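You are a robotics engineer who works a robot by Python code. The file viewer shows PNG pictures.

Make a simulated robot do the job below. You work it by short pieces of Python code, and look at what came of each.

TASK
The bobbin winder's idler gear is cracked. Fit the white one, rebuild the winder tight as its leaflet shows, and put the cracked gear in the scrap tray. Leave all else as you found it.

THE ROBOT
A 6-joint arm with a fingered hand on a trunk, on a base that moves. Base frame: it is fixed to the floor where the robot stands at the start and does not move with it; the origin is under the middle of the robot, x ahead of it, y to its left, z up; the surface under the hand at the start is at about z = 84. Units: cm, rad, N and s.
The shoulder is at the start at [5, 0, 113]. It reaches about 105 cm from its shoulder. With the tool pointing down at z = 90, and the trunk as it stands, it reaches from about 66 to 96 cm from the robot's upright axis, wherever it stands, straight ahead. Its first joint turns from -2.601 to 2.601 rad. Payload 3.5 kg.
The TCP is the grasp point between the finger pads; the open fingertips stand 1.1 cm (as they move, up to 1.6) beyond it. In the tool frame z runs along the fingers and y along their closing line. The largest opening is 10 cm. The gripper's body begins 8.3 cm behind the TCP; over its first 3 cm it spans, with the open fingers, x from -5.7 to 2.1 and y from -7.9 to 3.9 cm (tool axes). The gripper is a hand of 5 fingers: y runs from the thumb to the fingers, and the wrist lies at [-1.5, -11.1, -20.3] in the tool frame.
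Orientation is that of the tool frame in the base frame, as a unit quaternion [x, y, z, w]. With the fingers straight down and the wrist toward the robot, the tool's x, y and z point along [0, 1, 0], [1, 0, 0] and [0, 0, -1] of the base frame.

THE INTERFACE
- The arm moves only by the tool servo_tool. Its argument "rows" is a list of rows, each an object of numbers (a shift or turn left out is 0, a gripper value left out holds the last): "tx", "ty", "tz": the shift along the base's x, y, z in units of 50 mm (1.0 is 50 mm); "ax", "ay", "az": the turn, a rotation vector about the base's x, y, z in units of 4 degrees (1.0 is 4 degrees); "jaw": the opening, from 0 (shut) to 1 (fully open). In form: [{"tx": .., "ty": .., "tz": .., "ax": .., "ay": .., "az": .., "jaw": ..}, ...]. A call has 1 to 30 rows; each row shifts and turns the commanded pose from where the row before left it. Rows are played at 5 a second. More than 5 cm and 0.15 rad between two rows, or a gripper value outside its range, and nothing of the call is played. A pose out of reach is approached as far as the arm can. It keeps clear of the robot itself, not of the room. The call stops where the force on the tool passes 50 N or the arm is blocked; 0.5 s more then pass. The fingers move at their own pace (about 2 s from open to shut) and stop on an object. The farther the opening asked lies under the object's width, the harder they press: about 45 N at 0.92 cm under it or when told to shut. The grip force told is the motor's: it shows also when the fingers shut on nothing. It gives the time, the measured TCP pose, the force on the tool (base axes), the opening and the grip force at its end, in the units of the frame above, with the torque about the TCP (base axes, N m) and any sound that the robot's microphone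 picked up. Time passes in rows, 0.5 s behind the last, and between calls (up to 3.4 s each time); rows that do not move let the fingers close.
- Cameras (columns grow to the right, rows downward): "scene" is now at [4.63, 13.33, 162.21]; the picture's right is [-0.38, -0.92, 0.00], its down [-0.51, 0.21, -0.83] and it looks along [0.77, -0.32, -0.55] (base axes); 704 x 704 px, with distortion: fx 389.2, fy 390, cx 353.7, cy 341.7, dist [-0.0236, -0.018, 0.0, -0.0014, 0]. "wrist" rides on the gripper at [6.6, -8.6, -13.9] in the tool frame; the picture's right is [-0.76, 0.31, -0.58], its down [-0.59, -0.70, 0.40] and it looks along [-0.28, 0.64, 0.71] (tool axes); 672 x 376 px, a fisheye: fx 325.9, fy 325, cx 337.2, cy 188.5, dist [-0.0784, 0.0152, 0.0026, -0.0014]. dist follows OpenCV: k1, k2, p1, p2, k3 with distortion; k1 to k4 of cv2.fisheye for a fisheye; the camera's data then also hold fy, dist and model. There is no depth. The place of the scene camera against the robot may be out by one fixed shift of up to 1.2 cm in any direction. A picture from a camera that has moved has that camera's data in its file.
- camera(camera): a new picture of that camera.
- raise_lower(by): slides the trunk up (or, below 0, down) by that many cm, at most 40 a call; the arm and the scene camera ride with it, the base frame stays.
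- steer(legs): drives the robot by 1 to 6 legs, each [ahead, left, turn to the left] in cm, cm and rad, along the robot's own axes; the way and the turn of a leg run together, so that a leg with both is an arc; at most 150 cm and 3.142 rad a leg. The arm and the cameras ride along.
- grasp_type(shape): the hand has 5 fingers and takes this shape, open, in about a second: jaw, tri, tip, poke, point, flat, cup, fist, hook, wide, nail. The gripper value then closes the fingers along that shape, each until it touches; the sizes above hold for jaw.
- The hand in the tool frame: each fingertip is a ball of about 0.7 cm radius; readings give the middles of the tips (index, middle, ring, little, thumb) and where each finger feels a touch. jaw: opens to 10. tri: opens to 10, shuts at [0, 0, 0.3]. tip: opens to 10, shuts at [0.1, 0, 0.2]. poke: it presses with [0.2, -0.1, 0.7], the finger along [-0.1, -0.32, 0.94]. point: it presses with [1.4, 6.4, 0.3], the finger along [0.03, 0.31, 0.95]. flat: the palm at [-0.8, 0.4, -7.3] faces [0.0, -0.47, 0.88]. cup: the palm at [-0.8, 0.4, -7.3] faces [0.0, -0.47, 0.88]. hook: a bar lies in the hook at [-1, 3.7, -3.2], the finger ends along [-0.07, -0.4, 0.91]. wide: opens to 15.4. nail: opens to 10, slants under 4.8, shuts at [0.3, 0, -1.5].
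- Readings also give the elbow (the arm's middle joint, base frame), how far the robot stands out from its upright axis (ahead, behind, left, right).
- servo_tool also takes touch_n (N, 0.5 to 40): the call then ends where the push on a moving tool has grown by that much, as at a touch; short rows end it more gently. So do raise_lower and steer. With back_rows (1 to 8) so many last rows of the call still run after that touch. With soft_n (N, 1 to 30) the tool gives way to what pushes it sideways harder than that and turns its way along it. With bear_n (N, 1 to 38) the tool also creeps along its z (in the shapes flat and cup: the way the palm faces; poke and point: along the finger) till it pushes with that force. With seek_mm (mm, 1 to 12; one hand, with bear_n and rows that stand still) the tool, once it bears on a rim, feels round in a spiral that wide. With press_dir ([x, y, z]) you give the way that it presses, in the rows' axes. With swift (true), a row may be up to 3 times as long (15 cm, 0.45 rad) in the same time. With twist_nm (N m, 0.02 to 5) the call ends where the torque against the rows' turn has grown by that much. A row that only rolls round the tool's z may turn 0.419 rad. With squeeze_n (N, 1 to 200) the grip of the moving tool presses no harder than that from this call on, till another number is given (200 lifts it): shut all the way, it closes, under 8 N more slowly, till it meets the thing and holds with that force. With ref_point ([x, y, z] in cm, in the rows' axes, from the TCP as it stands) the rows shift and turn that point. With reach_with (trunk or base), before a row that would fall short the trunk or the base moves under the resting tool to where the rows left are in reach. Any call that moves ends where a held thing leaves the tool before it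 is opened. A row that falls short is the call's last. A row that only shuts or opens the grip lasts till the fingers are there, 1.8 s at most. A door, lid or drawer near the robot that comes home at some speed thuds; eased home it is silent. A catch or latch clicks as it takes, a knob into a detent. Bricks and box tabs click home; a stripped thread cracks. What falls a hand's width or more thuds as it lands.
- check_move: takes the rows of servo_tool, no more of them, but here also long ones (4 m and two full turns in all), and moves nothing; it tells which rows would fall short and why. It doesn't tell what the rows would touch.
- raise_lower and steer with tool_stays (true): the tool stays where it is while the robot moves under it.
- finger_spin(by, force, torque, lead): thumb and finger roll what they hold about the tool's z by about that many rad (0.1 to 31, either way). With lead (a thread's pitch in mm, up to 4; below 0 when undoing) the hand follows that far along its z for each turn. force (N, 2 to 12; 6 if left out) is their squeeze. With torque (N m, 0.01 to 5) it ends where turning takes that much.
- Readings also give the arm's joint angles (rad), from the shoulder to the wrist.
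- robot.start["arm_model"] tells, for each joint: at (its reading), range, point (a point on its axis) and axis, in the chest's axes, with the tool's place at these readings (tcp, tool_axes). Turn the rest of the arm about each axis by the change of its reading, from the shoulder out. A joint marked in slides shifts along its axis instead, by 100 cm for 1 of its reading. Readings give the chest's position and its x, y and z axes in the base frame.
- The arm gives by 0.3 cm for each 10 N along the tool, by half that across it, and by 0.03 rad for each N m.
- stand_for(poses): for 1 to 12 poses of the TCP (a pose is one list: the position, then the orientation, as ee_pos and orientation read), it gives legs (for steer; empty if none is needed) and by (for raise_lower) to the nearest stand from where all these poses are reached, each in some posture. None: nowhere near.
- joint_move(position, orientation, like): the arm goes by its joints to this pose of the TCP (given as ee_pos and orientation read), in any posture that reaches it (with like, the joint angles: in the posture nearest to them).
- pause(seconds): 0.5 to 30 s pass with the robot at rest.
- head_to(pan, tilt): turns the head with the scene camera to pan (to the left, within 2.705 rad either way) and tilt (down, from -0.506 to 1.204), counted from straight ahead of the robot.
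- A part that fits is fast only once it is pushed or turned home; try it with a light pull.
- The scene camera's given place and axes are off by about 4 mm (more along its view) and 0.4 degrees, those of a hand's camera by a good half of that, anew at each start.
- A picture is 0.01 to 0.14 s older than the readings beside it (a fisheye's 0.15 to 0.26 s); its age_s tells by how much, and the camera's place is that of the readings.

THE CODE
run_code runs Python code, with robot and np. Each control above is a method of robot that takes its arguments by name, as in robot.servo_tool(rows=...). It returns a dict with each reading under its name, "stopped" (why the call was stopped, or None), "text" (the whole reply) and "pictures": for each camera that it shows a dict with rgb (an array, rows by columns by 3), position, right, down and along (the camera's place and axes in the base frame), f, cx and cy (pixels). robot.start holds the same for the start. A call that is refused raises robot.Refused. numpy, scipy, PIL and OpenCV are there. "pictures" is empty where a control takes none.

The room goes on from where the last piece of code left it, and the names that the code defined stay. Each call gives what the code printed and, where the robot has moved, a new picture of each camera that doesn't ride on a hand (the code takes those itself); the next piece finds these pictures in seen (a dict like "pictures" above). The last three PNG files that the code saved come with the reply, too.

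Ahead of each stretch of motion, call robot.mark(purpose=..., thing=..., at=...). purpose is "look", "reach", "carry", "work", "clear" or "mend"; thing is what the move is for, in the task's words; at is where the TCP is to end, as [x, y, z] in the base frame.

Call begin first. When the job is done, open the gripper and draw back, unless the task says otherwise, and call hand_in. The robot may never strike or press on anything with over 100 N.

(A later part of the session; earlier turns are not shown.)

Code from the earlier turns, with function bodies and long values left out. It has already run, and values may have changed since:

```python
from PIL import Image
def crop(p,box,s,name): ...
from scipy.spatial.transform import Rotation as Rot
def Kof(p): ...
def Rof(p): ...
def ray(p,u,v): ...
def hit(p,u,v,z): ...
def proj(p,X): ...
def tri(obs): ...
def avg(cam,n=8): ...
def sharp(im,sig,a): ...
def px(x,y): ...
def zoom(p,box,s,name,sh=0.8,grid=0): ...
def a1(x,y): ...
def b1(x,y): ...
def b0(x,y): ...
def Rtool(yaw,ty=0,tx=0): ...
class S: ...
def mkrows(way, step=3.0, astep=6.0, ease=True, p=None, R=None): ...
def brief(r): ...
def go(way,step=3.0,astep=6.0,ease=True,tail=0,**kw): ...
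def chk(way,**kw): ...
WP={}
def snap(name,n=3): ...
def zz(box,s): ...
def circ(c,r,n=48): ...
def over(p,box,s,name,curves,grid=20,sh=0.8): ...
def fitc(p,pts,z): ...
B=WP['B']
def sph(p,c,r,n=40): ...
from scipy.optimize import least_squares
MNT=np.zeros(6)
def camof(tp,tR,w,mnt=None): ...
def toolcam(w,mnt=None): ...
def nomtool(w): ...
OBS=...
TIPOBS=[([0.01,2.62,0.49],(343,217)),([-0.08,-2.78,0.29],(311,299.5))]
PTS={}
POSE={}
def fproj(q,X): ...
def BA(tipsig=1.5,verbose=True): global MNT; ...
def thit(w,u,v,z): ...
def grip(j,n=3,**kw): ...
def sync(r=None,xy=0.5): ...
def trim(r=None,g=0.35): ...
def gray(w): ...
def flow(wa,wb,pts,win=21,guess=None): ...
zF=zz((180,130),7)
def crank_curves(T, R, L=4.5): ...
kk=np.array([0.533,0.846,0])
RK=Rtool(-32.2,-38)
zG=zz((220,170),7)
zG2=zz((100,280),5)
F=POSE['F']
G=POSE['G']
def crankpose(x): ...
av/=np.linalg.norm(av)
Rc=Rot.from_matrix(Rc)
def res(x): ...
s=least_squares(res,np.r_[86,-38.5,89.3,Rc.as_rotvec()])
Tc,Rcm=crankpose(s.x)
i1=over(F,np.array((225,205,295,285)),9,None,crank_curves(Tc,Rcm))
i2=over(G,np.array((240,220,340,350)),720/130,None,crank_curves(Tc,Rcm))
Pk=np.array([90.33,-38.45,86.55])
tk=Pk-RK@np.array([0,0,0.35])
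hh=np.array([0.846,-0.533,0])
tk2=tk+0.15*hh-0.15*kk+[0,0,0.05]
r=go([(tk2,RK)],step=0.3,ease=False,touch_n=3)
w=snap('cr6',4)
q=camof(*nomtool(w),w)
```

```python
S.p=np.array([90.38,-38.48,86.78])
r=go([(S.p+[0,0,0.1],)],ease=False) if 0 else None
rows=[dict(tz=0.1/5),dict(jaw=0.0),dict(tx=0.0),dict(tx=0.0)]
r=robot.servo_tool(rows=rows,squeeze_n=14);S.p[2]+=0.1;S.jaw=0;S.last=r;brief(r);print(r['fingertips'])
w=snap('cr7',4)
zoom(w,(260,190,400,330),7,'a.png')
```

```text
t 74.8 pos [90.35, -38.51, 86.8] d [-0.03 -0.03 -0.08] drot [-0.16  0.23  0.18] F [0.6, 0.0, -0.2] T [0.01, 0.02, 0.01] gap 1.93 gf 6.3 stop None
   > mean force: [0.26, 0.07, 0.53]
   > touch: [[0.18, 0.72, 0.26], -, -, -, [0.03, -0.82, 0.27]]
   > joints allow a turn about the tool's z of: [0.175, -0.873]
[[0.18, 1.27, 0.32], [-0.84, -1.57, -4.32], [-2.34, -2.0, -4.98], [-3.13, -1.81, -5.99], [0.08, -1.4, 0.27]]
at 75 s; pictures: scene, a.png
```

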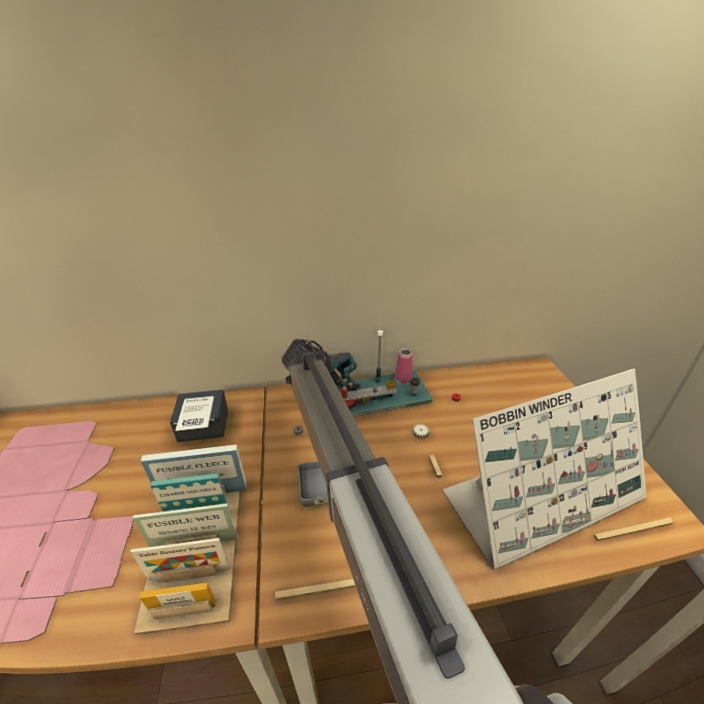

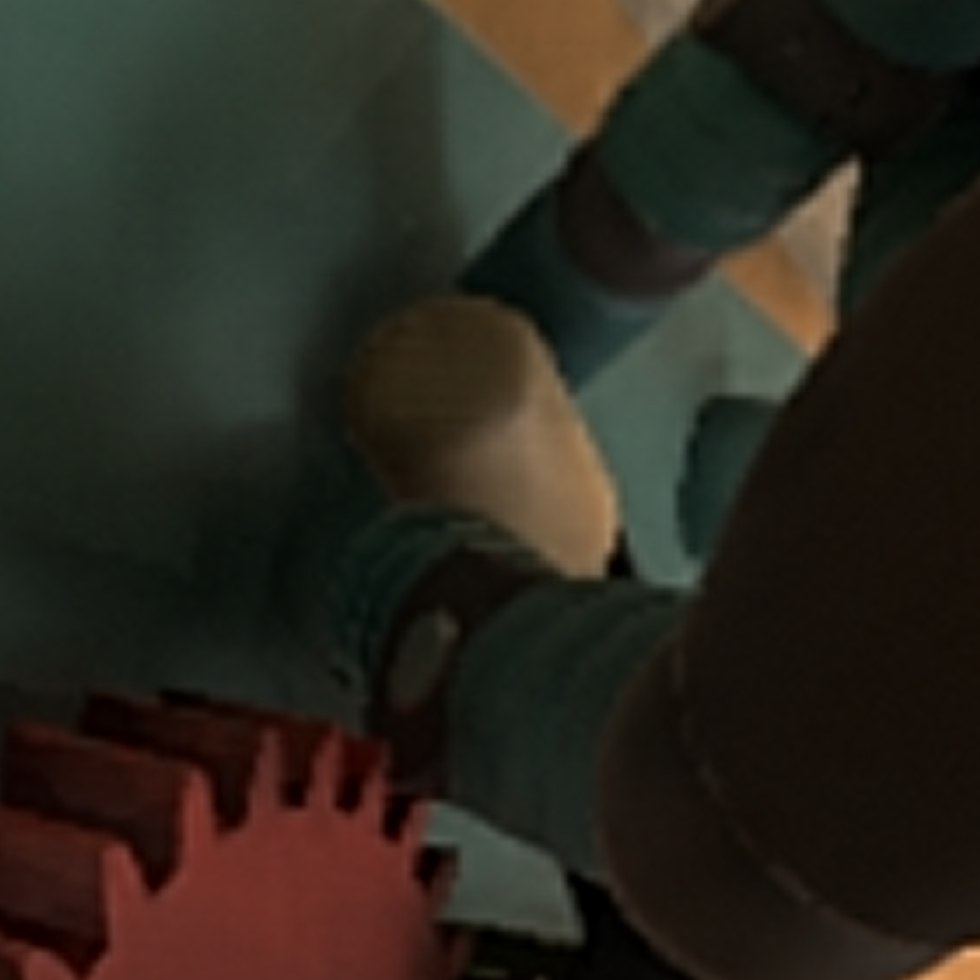

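```python
robot.mark(purpose="mend",thing="crank",at=[90.5,-18,86.8])
r=go([(S.p+[0,0,1.0],)],step=0.3,ease=False)
print(r['fingertips'])
if not r['stopped']:
    r=go([(S.p+[0,0,6],)],step=1.5); trim()
w=snap('cr8',4)
zoom(w,(0,0,672,376),2,'a.png');print(r['fingertips'])
```

```text
t 75.9 pos [90.45, -38.35, 88.23] d [0.07 0.13 0.35] drot [-0.16  0.23  0.18] F [0.1, 0.8, 0.1] T [0.01, 0.01, 0.0] gap 1.98 gf 6.2 stop None
   > touch: [[0.05, 0.8, 0.27], -, -, -, [-0.05, -0.79, 0.38]]
   > joints allow a turn about the tool's z of: [0.175, -0.873]
[[0.18, 1.27, 0.32], [-0.84, -1.52, -4.85], [-2.32, -1.86, -5.44], [-3.18, -1.69, -6.18], [-0.04, -1.36, 0.23]]
t 77.6 pos [90.56, -38.45, 94.02] d [0.18 0.03 0.14] drot [-0.16  0.23  0.18] F [0.1, -0.6, -0.7] T [-0.02, -0.03, 0.01] gap 1.98 gf 6.2 stop None
   > touch: [[0.07, 0.8, 0.27], -, -, -, [0.0, -0.84, 0.37]]
   > joints allow a turn about the tool's z of: [0.349, -0.873]
[[0.18, 1.27, 0.32], [-0.84, -1.52, -4.85], [-2.32, -1.86, -5.44], [-3.18, -1.69, -6.18], [-0.04, -1.36, 0.23]]
at 78 s; pictures: scene, a.png
```

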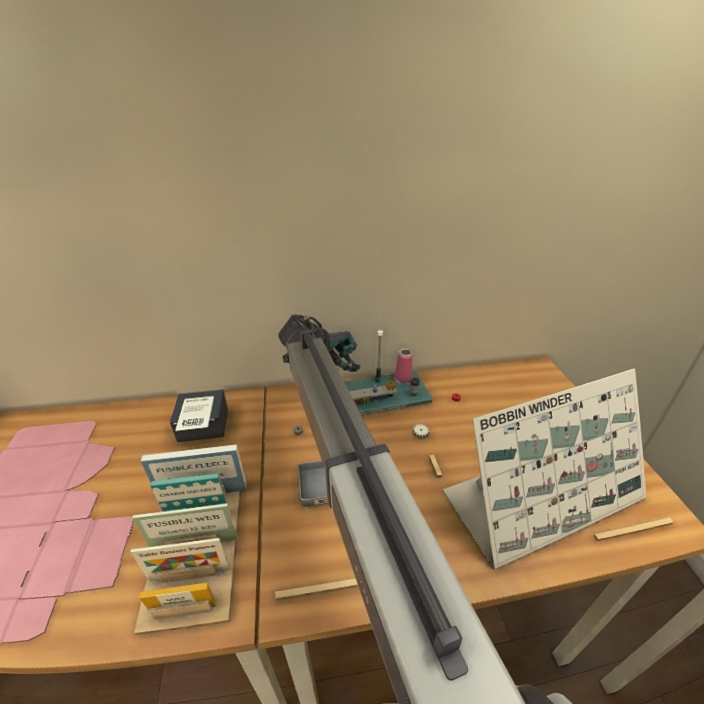

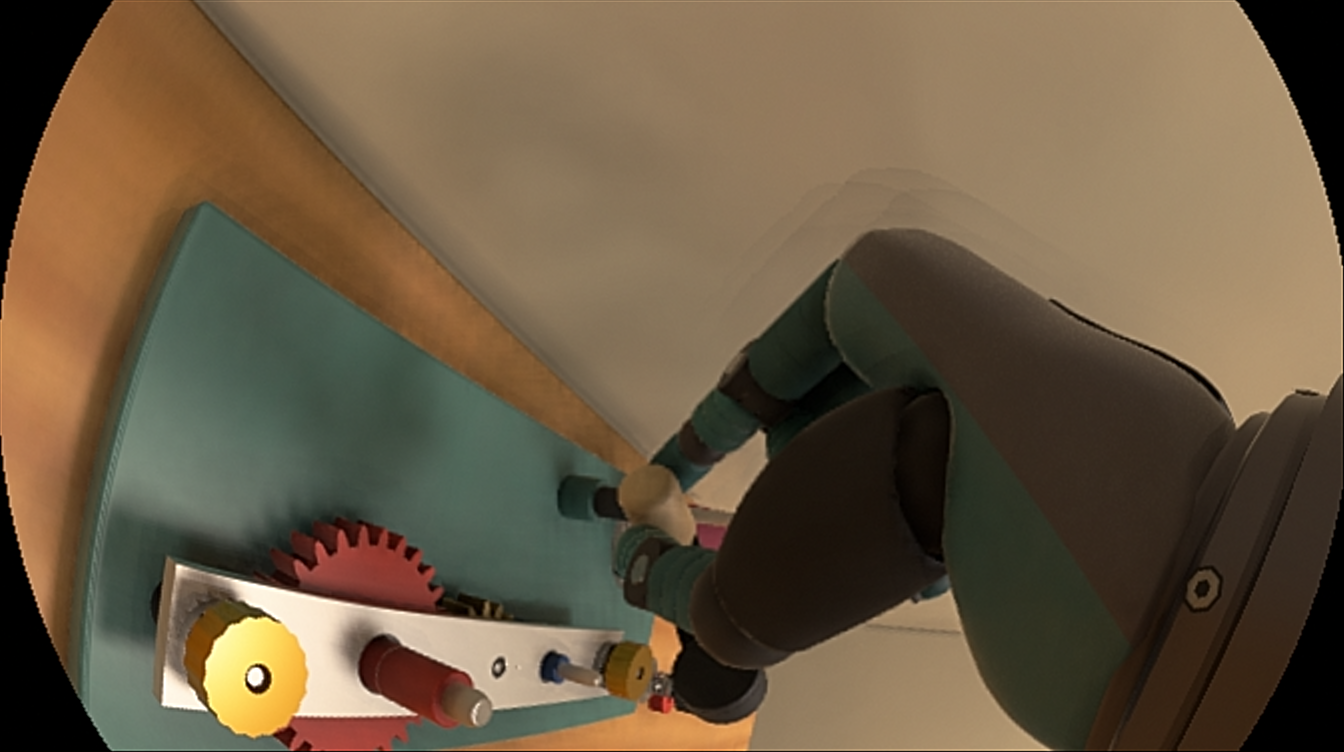

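```python
zoom(WP['cr8'],(290,215,410,376),7,'a.png',grid=10)
zoom(WP['cr8'],(70,265,350,376),5,'b.png',grid=20)
```

```text
at 78 s; pictures: a.png, b.png
```

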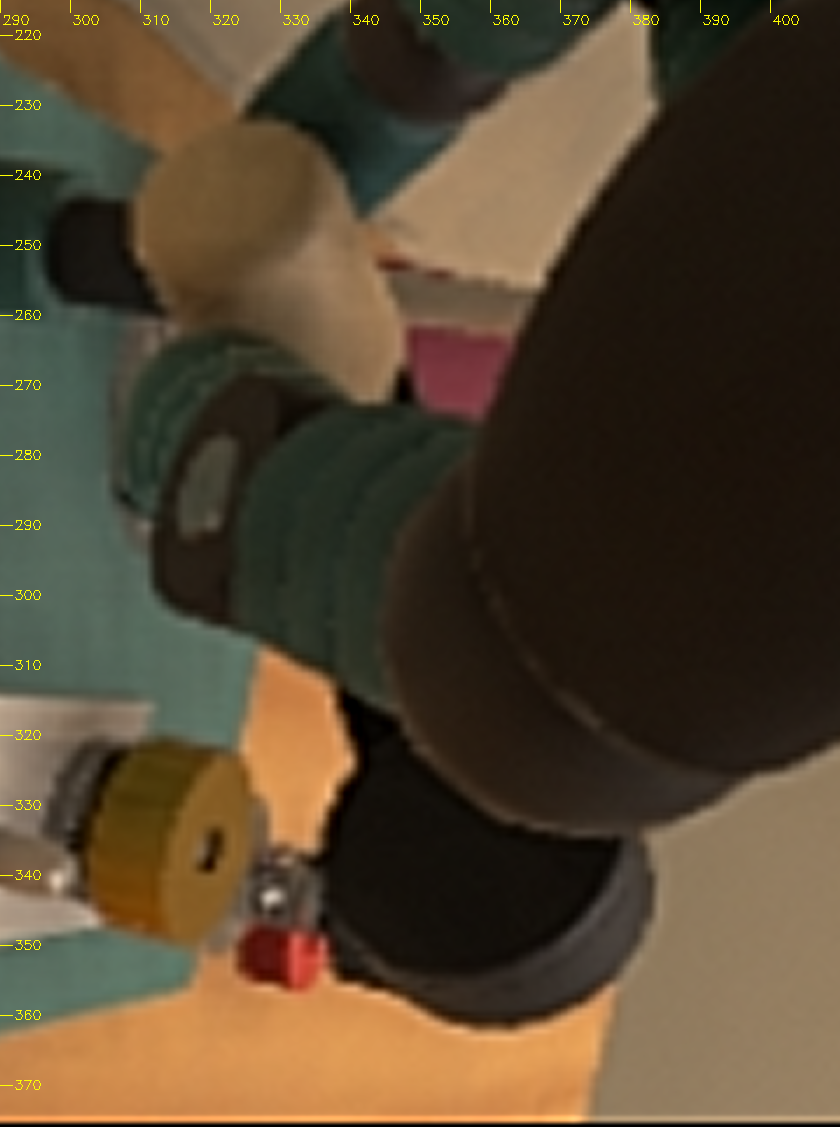

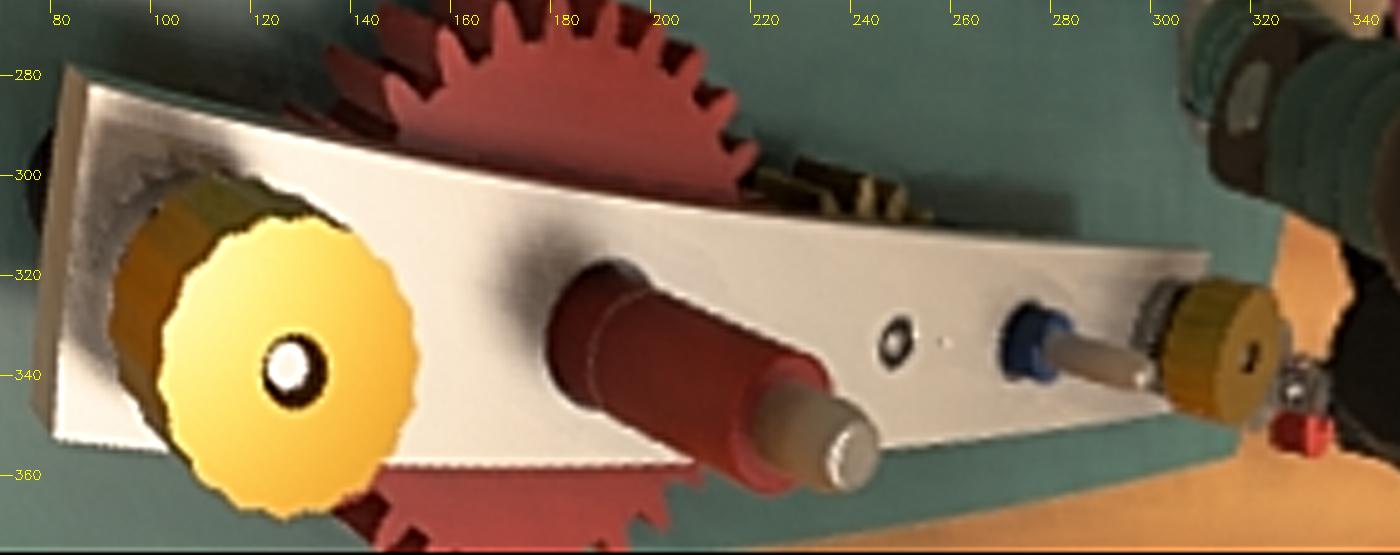

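```python
z8=zz((70,265),5);z8a=zz((290,215),7)
OBS['cr8']=dict(nutL=z8(295,371),stud=z8(289,367),brBL=z8(90,83),brFL=z8(53,440),hole=z8(896,341),rshaft=z8(853,455),spin=z8(1146,375),nutR=z8a(210,850),BL=(102.5,101),brBR=z8(1211,253))
z3=zz((100,90),3.5)
WP['cr4']['free']=False
OBS['cr4']=dict(nutL=z3(465,412),stud=z3(463,413),brBL=z3(404,318),brFL=z3(307,461),BL=z3(491,83),FL=z3(135,575),nutR=z3(1105,873),brFR=z3(1062,945),hole=z3(842,752))
OBS['F']['brFR']=(351.5,361.7); OBS['E']['brFR']=(381.5,358.5)
ZPRI=dict(BL=(85.6,0.07),FL=(85.6,0.1))
import inspect
def BA(tipsig=1.5,verbose=True):
    global MNT
    names=list(OBS); pn=sorted({k for n in names for k in OBS[n] if sum(k in OBS[m] for m in names)>1})
    nom={n:nomtool(WP[n]) for n in names}
    X0=[PTS[k] if k in PTS else tri([(camof(*nom[n],WP[n]),*OBS[n][k]) for n in names if k in OBS[n]])[0] for k in pn]
    def unpack(x): return x[:6],x[6:6+6*len(names)].reshape(-1,6),x[6+6*len(names):].reshape(-1,3)
    def res(x,ret=False):
        m,ps,X=unpack(x);out=[m[:3]/0.17,m[3:]/np.radians(0.17)];rep={}
        for n,e in zip(names,ps):
            out+=[e[:3]/0.06,e[3:]/np.radians(0.1)]
            q=camof(nom[n][0]+e[:3],Rot.from_rotvec(e[3:]).as_matrix()@nom[n][1],WP[n],m); POSE[n]=q
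            ks=[k for k in OBS[n] if k in pn]
            if ks:
                d=fproj(q,X[[pn.index(k) for k in ks]])-np.array([OBS[n][k] for k in ks]); out.append(d.ravel()/0.45); rep[n]=(np.sqrt((d**2).mean()),ks[np.argmax(np.abs(d).max(1))],np.abs(d).max())
        tc=toolcam(B,m)
        for t,uv in TIPOBS: out.append((fproj(tc,np.array(t))[0]-uv)/tipsig)
        for k,(z,sg) in ZPRI.items(): out.append([(X[pn.index(k),2]-z)/sg])
        return rep if ret else np.concatenate(out)
    s=least_squares(res,np.concatenate([MNT,np.zeros(6*len(names)),np.ravel(X0)]),loss='soft_l1',f_scale=2.0,x_scale='jac')
    rep=res(s.x,True);m,ps,X=unpack(s.x);MNT=m.copy()
    for k,x in zip(pn,X): PTS[k]=x
    if verbose:
        print('mount',m[:3],np.degrees(m[3:]))
        for n,e in zip(names,ps): print(n,e[:3],np.degrees(e[3:]),'rms %.2f worst %s %.2f'%rep[n])
        for k in pn: print(k,PTS[k])
BA()
w=WP['cr8'];tc=toolcam(w)
Rt0=RK.T@Rcm; Tt0=np.array([0,0,0.3])-Rt0@[4.5,0,2.3]
def res(x):
    T,R=crankpose(x);P=lambda v:T+R@np.array(v)
    hubc=np.array([P(q) for q in circ([0,0,1.15],1.07,90)]);hb=np.array([P(q) for q in circ([0,0,0],1.07,90)])
    uv=fproj(tc,hubc);ub=fproj(tc,hb)
    o=[np.min(np.linalg.norm(uv-z8a(*q),axis=1)) for q in [(327,860),(350,925),(440,972),(540,945),(612,860)]]+[np.min(np.linalg.norm(ub-z8a(*q),axis=1)) for q in [(500,1026),(600,985),(654,890)]]
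    pin=R.T@(np.array([0.03,0,0.32])-T)
    return np.concatenate([fproj(tc,P([4.5,0,3.45]))[0]-z8a(228,200),o,(pin[:2]-[4.5,0])/0.04,(Rot.from_matrix(R@Rt0.T).as_rotvec())/0.08])
s=least_squares(res,np.r_[Tt0,Rot.from_matrix(Rt0).as_rotvec()]);print(s.fun);Tt,Rt_=crankpose(s.x);print(Tt,Rt_,Rt0,Rt_.T@(-Tt))
over(tc,np.array((290,215,410,376)),6,'a.png',crank_curves(Tt,Rt_))
```

```text
mount [-0.04  0.23  0.34] [0.18 0.1  0.01]
A [-0.06 -0.02  0.01] [ 0.02  0.03 -0.08] rms 0.52 worst FL 1.33
B [ 0.02 -0.    0.04] [-0.04  0.02  0.01] rms 0.25 worst hole 0.52
C [ 0.05 -0.03 -0.  ] [0.01 0.01 0.08] rms 0.32 worst spin 0.78
E [ 0.05  0.03 -0.03] [ 0.01  0.03 -0.01] rms 0.42 worst brFL 1.28
F [0.01 0.06 0.01] [ 0.02 -0.02 -0.02] rms 0.33 worst ten 0.83
G [-0.08 -0.04  0.04] [0.04 0.   0.11] rms 0.53 worst hole 1.40
cr8 [ 0.04 -0.02 -0.02] [-0.01 -0.   -0.14] rms 0.26 worst spin 0.67
cr4 [-0.04  0.03 -0.03] [-0.01 -0.04  0.01] rms 0.23 worst hole 0.56
BL [ 95.49 -27.92  85.62]
FL [ 81.82 -25.86  85.52]
bob [ 83.66 -43.16  89.96]
brBL [ 87.59 -27.95  88.34]
brFL [ 84.39 -27.43  88.34]
brFR [ 81.2  -49.09  88.28]
hole [ 84.15 -39.87  88.32]
hub [ 85.01 -34.37  92.21]
knob [ 84.3  -38.82  94.54]
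ktop [ 90.81 -37.59  86.66]
nutL [ 85.8  -29.09  90.11]
nutR [ 82.98 -47.76  90.1 ]
rshaft [ 84.97 -34.3   91.89]
spin [ 83.65 -43.09  90.43]
stud [ 85.79 -29.08  90.03]
ten [ 80.68 -54.3   90.98]
[ 0.2   0.59  0.67  0.56  0.29  0.61  0.62  0.83  0.4   0.21  0.29 -0.24 -0.   -0.45  0.6 ]
[-3.39 -3.87 -0.39] [[ 0.27  0.47  0.84]
 [ 0.84 -0.55  0.03]
 [ 0.47  0.69 -0.54]] [[ 0.33  0.47  0.82]
 [ 0.82 -0.57 -0.01]
 [ 0.46  0.68 -0.57]] [ 4.35 -0.25  2.76]
at 78 s; pictures: a.png
```

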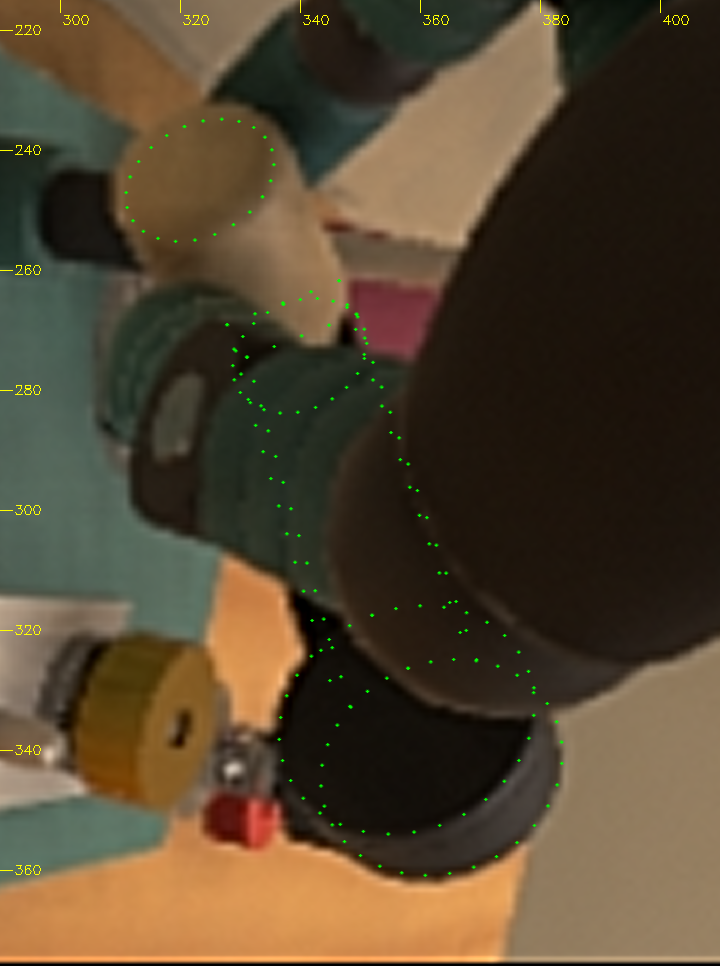

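```python
RP=Rtool(-62,53)
way=[([90,-31,97],Rtool(-39,-14)),([90,-22,96],Rtool(-52,22)),([91,-17.5,91],Rtool(-61,50)),([91,-17.5,88.6],RP)]
chk(way)
r=go(way,step=2.5,astep=6.0,touch_n=None) if 0 else go(way,step=2.5,astep=6.0); trim()
w=snap('cr9',4)
zoom(w,(0,0,672,376),2,'a.png');print(r['fingertips'])
```

```text
every row is in reach
fingertips at the last pose, as now bent (base frame): [[91.9, -18.5, 88.6], [86.4, -18.2, 91.0], [85.1, -18.5, 90.1], [84.2, -19.2, 89.8], [90.5, -16.2, 88.5]]
t 81.7 pos [91.05, -17.52, 88.78] d [ 0.05 -0.02  0.18] drot [ 0.16 -0.09 -0.  ] F [0.2, -0.2, 0.4] T [0.0, 0.0, 0.0] gap 2.0 gf 6.4 stop None
   > touch: [[0.16, 0.76, 0.2], -, -, -, [-0.08, -0.8, 0.28]]
   > joints allow a turn about the tool's z of: [2.269, -0.349]
[[0.12, 1.24, 0.3], [-0.84, -1.52, -4.85], [-2.32, -1.9, -5.47], [-3.18, -1.69, -6.18], [-0.13, -1.39, 0.22]]
at 82 s; pictures: scene, a.png
```

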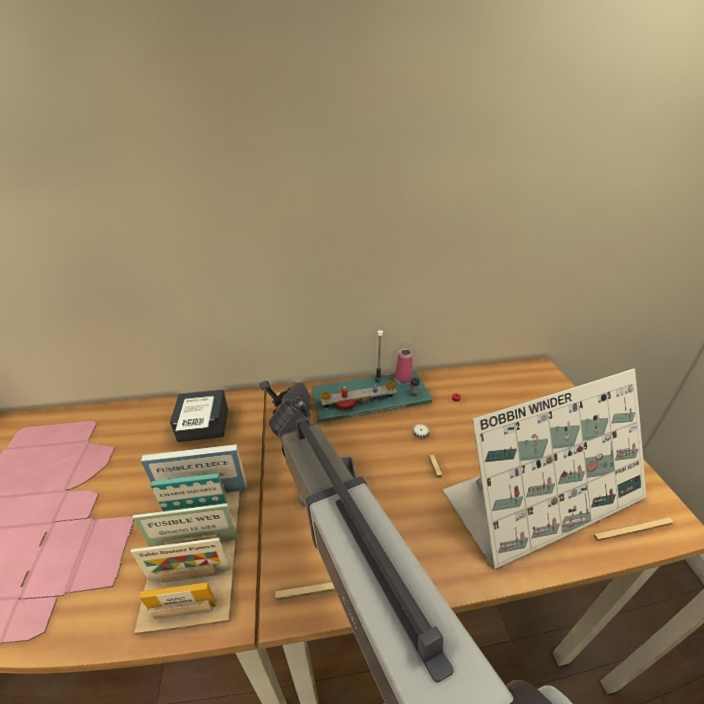

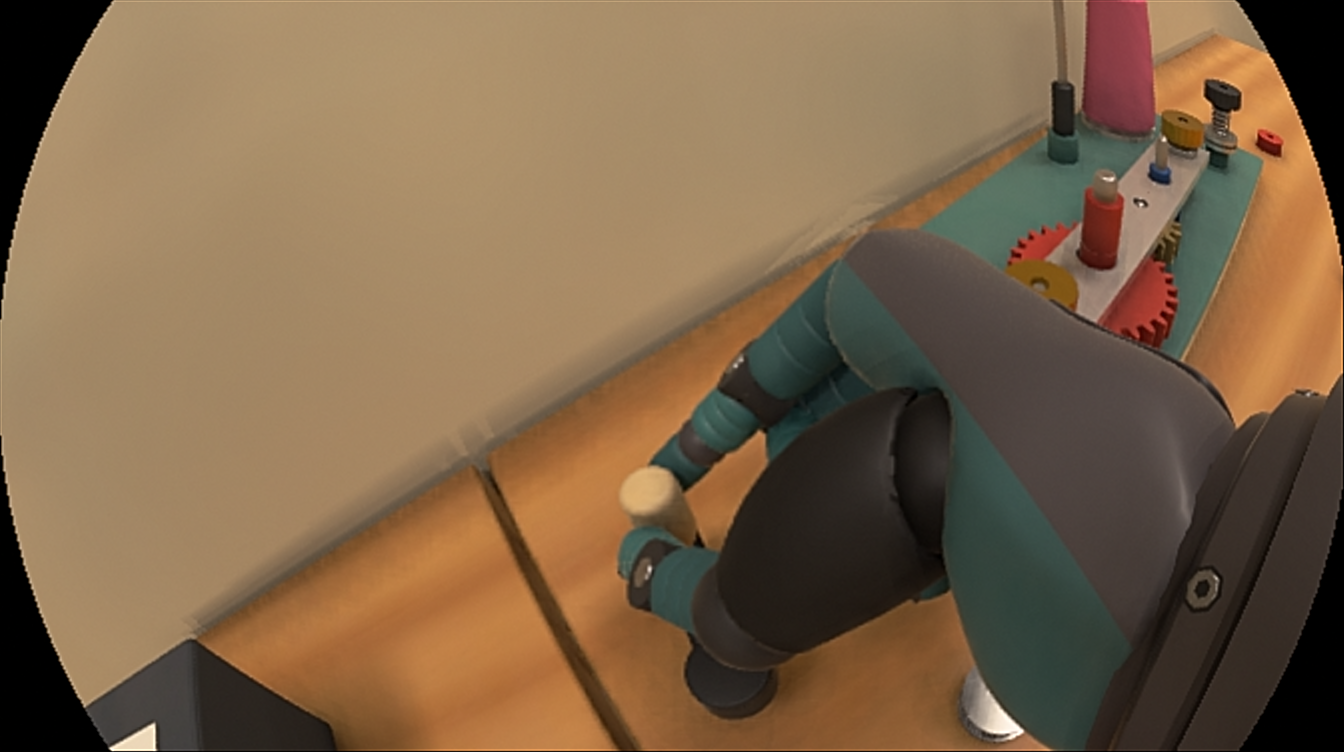

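```python
r=go([([91,-17.5,86.5],RP)],step=0.25,ease=False,touch_n=2.0)
w=snap('cr10',4)
zoom(w,(270,200,530,376),5,'a.png');print(r['fingertips'])
```

```text
t 83.9 pos [91.03, -17.43, 86.54] d [0.03 0.07 0.04] drot [ 0.16 -0.09 -0.  ] F [-0.4, -0.1, 0.4] T [0.0, -0.01, -0.02] gap 1.94 gf 6.7 stop None
   > touch: [[0.14, 0.75, 0.29], -, -, -, [0.0, -0.8, 0.32]]
   > joints allow a turn about the tool's z of: [2.269, -0.349]
[[0.12, 1.24, 0.3], [-0.84, -1.52, -4.85], [-2.32, -1.9, -5.47], [-3.18, -1.69, -6.18], [-0.08, -1.51, 0.3]]
at 84 s; pictures: scene, a.png
```

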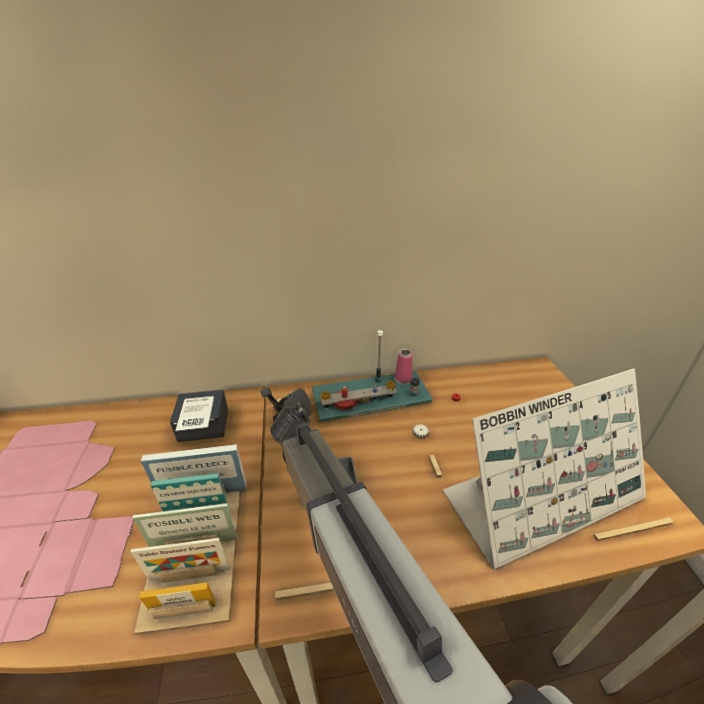

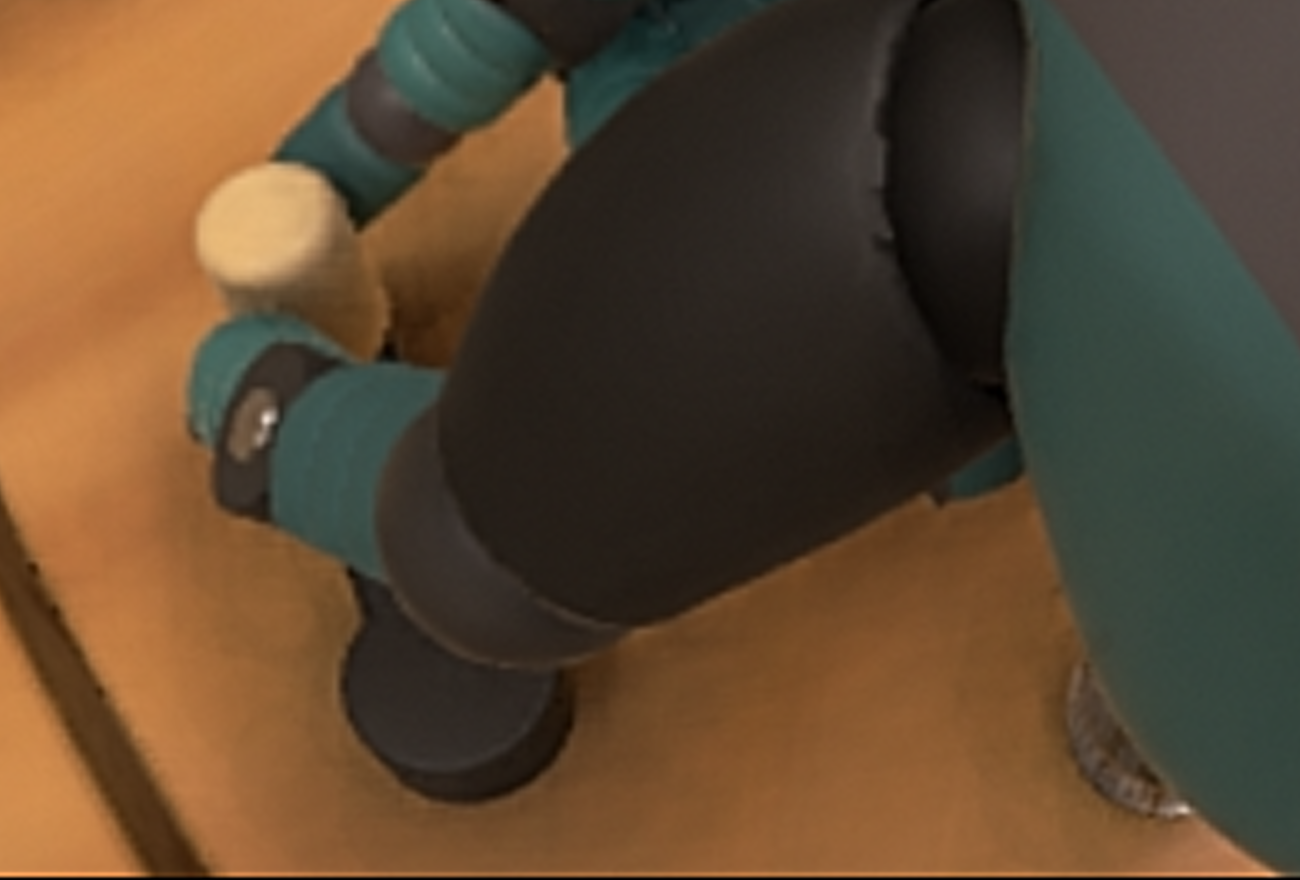

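```python
r=go([([91,-17.5,85.95],RP)],step=0.15,ease=False,touch_n=2.0)
w=snap('cr11',4)
zoom(w,(270,200,530,376),4,'a.png');print(r['fingertips'])
```

```text
t 84.9 pos [91.06, -17.47, 86.56] d [0.06 0.03 0.61] drot [ 0.16 -0.09 -0.  ] F [-0.8, 0.2, 0.4] T [0.01, -0.03, -0.01] gap 1.9 gf 9.5 stop stopped in row 3: the force on the tool changed by as much as was asked; the commanded pose now lies on the row's line, as far along as the tool got
   > touch: [[0.19, 0.83, 0.34], -, -, -, [0.13, -0.8, 0.33]]
   > joints allow a turn about the tool's z of: [2.269, -0.349]
   > stopped in row 3: the force on the tool changed by as much as was asked; the commanded pose now lies on the row's line, as far along as the tool got
[[0.15, 1.21, 0.37], [-0.84, -1.52, -4.85], [-2.32, -1.9, -5.47], [-3.18, -1.69, -6.18], [0.09, -1.35, 0.15]]
at 85 s; pictures: scene, a.png
```

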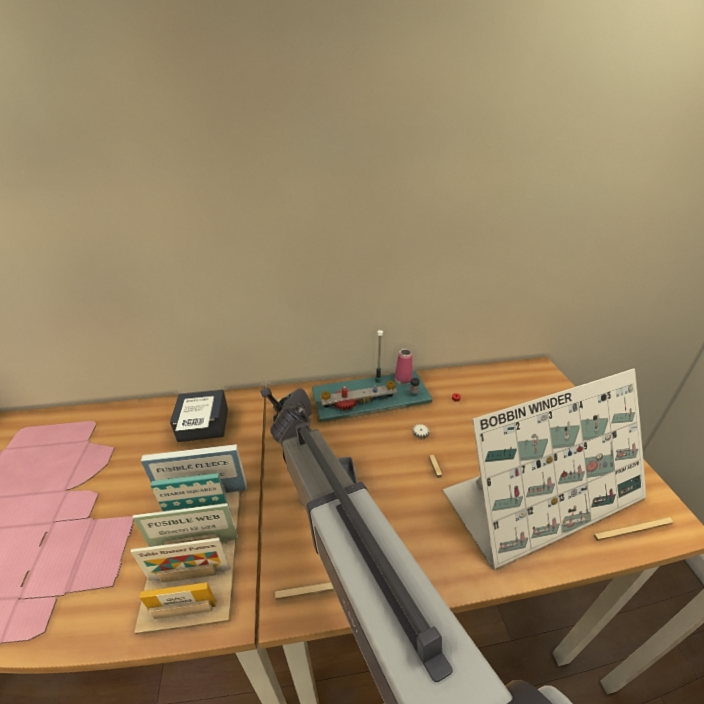

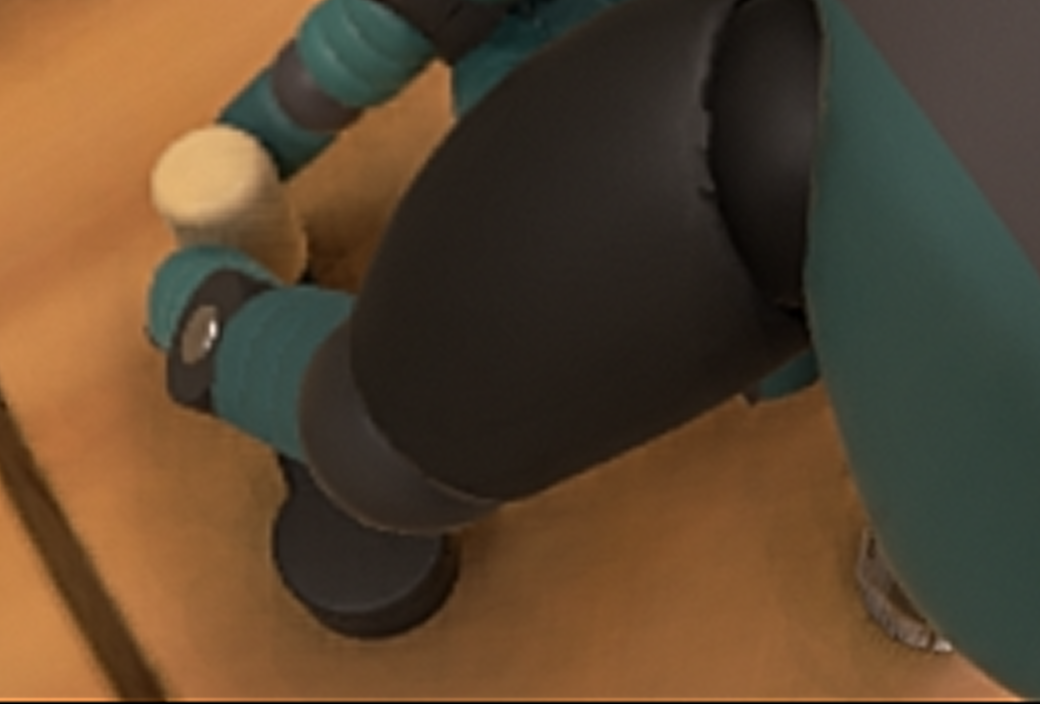

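```python
S.p=np.array([91.03,-17.48,86.56])
robot.mark(purpose="clear",thing="crank",at=[90,-18,91])
r=grip(0.3,n=0)
robot.mark(purpose="reach",thing="left thumb nut",at=[85.8,-29.1,89.85])
RN=Rtool(-8.6)
r=go([(S.p+[-0.8,-0.4,3.5],RP),([88,-22,95],Rtool(-42,32),0.4),([86,-28,95],Rtool(-14,5),0.4),([85.8,-29.1,93],RN,0.4)],step=2.3,astep=6); trim()
w=snap('H',4)
zoom(w,(0,0,672,376),2,'a.png',grid=50);zoom(w,(230,180,430,376),6,'b.png',grid=20);print(r['fingertips'])
```

```text
t 86.4 pos [91.07, -17.46, 86.55] d [ 0.04  0.02 -0.01] drot [ 0.16 -0.09 -0.  ] F [-0.2, -0.6, -0.8] T [-0.01, -0.03, 0.01] gap 2.7 gf 0.0 stop None
   > mean force: [-0.17, 0.07, 0.34]
   > joints allow a turn about the tool's z of: [2.269, -0.349]
[[0.02, 2.12, 0.33], [-0.85, -1.42, -4.02], [-2.34, -1.77, -4.59], [-3.3, -1.66, -5.49], [0.02, -2.33, 0.34]]
t 90.0 pos [85.91, -29.3, 92.99] d [ 0.11 -0.2  -0.01] drot [-0.16  0.01  0.  ] F [0.2, -0.1, 0.2] T [-0.02, 0.01, -0.01] gap 3.73 gf 0.1 stop None
   > joints allow a turn about the tool's z of: [1.745, -1.571]
[[0.01, 2.7, 0.44], [-0.89, -1.09, -3.23], [-2.25, -1.7, -4.11], [-3.45, -1.58, -4.98], [0.0, -2.78, 0.29]]
at 90 s; pictures: scene, a.png, b.png
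```

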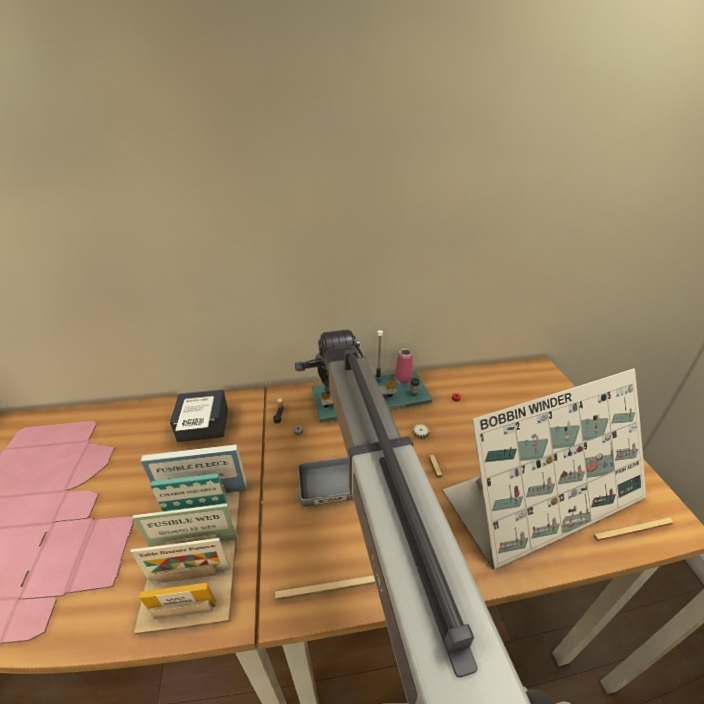

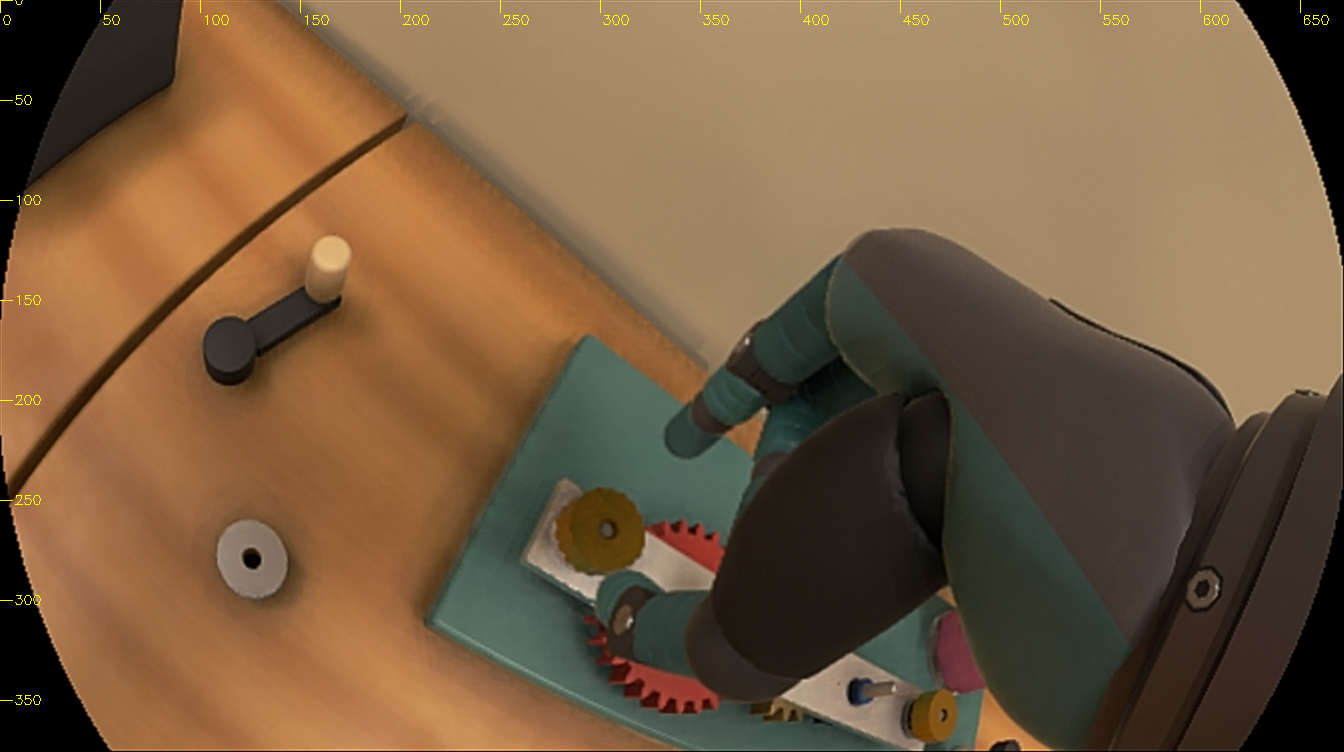

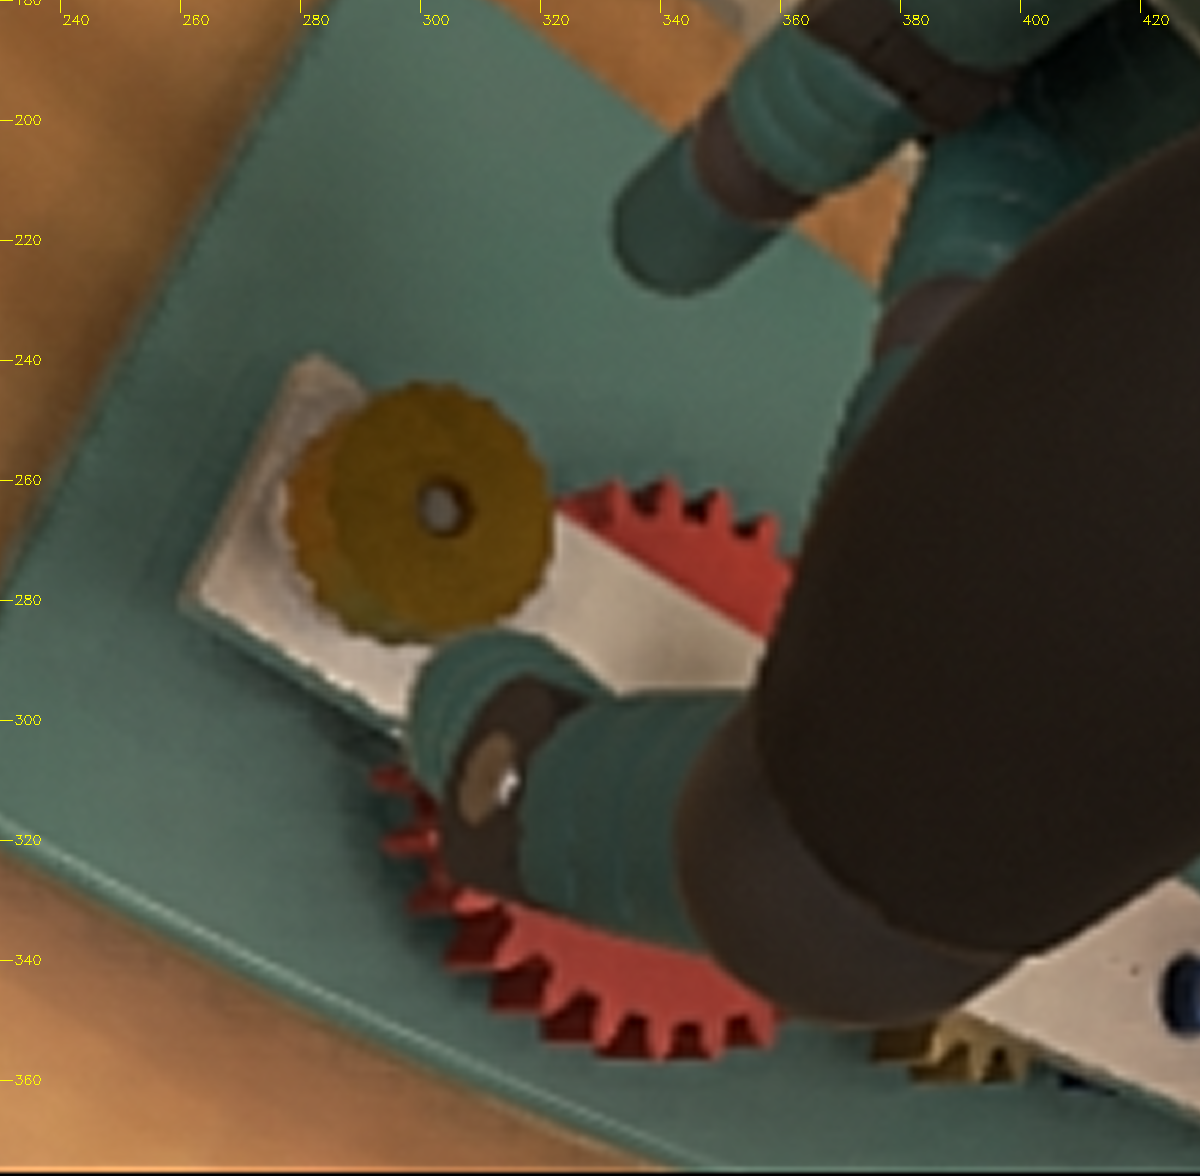

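```python
for z in (-0.3,-0.15,0): print('bobbin held',thit(B,333.5,248.5,z),'hub held',thit(B,335.5,255,z+0.2),'bob first',thit(B,332,253.6,z+0.15))
def locate(w,obs,sp=0.06,sr=0.1,sig=0.5,verbose=True):
    # tool pose of a picture from known points
    tp,tR=nomtool(w);ks=list(obs);X=np.array([PTS[k] for k in ks]);uv=np.array([obs[k] for k in ks])
    def res(e):
        q=camof(tp+e[:3],Rot.from_rotvec(e[3:]).as_matrix()@tR,w)
        return np.concatenate([e[:3]/sp,e[3:]/np.radians(sr),(fproj(q,X)-uv).ravel()/sig])
    s=least_squares(res,np.zeros(6),loss='soft_l1',f_scale=2.0,x_scale=[.1,.1,.1,.002,.002,.002]);e=s.x
    q=camof(tp+e[:3],Rot.from_rotvec(e[3:]).as_matrix()@tR,w)
    if verbose: print('tool at',q['tp'],'corr',e[:3],np.degrees(e[3:]),'res',(fproj(q,X)-uv).ravel())
    return q
zH=zz((230,180),6)
OBS['H']=dict(nutL=zH(444,508),stud=zH(440,509),brFL=zH(197,594),BL=(293.5,167),nutR=(472,357.5))
q=locate(WP['H'],OBS['H']);POSE['H']=q
print(q['tR'].T@(PTS['nutL']-q['tp']),S.p)
print('crank hub',hit(q,114.5,172.5,85.35),'knob',hit(q,165.5,126.5,87.65),'bobbin',hit(q,126,279,85.2))
```

```text
bobbin held [ 0.15  0.06 -0.3 ] hub held [-0.19 -0.08 -0.1 ] bob first [ 0.05 -0.16 -0.15]
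bobbin held [ 0.08  0.16 -0.15] hub held [-0.27  0.01  0.05] bob first [-0.02 -0.07 -0.  ]
bobbin held [ 0.01  0.25 -0.  ] hub held [-0.34  0.11  0.2 ] bob first [-0.09  0.02  0.15]
tool at [ 85.85 -29.15  92.95] corr [-0.03  0.06 -0.03] [ 0.07 -0.04 -0.09] res [ 0.21 -0.34  0.09 -0.16 -0.89  0.55  0.65 -0.17 -0.62  0.33]
[ 0.05 -0.07  2.85] [ 85.84 -29.17  93.  ]
crank hub [ 87.1  -15.4   85.35] knob [ 91.1  -17.3   87.65] bobbin [ 81.06 -19.6   85.2 ]
at 90 s; pictures: none, as the robot has not moved
```

```python
def rel(q,X,want):
    # world shift that brings point X to 'want' in the tool frame
    return X-(q['tp']+q['tR']@np.array(want,float))
d=rel(q,PTS['nutL'],[0.0,-0.03,-0.2]);print(d)
r=go([(S.p+d,)],step=1.0,touch_n=4)
w=snap('nL0',4)
assert not r['stopped']
robot.mark(purpose="work",thing="left thumb nut",at=list(S.p))
r=grip(0.0,n=2,squeeze_n=20)
w=snap('nL1',4)
i1=zoom(WP['nL0'],(270,190,390,320),6,None,grid=20);i2=zoom(w,(270,190,390,320),6,None,grid=20)
Image.fromarray(np.hstack([i1,i2])).save('a.png')
```

```text
[-0.03  0.05 -3.05]
t 91.8 pos [85.75, -29.19, 89.96] d [-0.06 -0.07  0.01] drot [ 0.06 -0.    0.  ] F [-0.5, -0.1, -0.6] T [0.01, -0.01, -0.02] gap 3.73 gf 0.2 stop None
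   > joints allow a turn about the tool's z of: [1.745, -1.571]
t 93.5 pos [85.77, -29.29, 89.9] d [-0.04 -0.17 -0.05] drot [ 0.04 -0.17  0.  ] F [-2.0, -2.0, 0.1] T [0.02, 0.0, -0.02] gap 2.26 gf 19.8 stop None
   > mean force: [-0.55, -0.49, -0.04]
   > touch: [[0.24, 1.41, 0.32], -, -, -, [0.11, -1.06, 0.21]]
   > joints allow a turn about the tool's z of: [1.745, -1.571]
[[-0.06, 1.86, 0.27], [-0.85, -1.5, -3.99], [-2.25, -1.87, -4.77], [-3.11, -1.7, -5.67], [-0.05, -1.6, 0.16]]
at 94 s; pictures: scene, a.png
```

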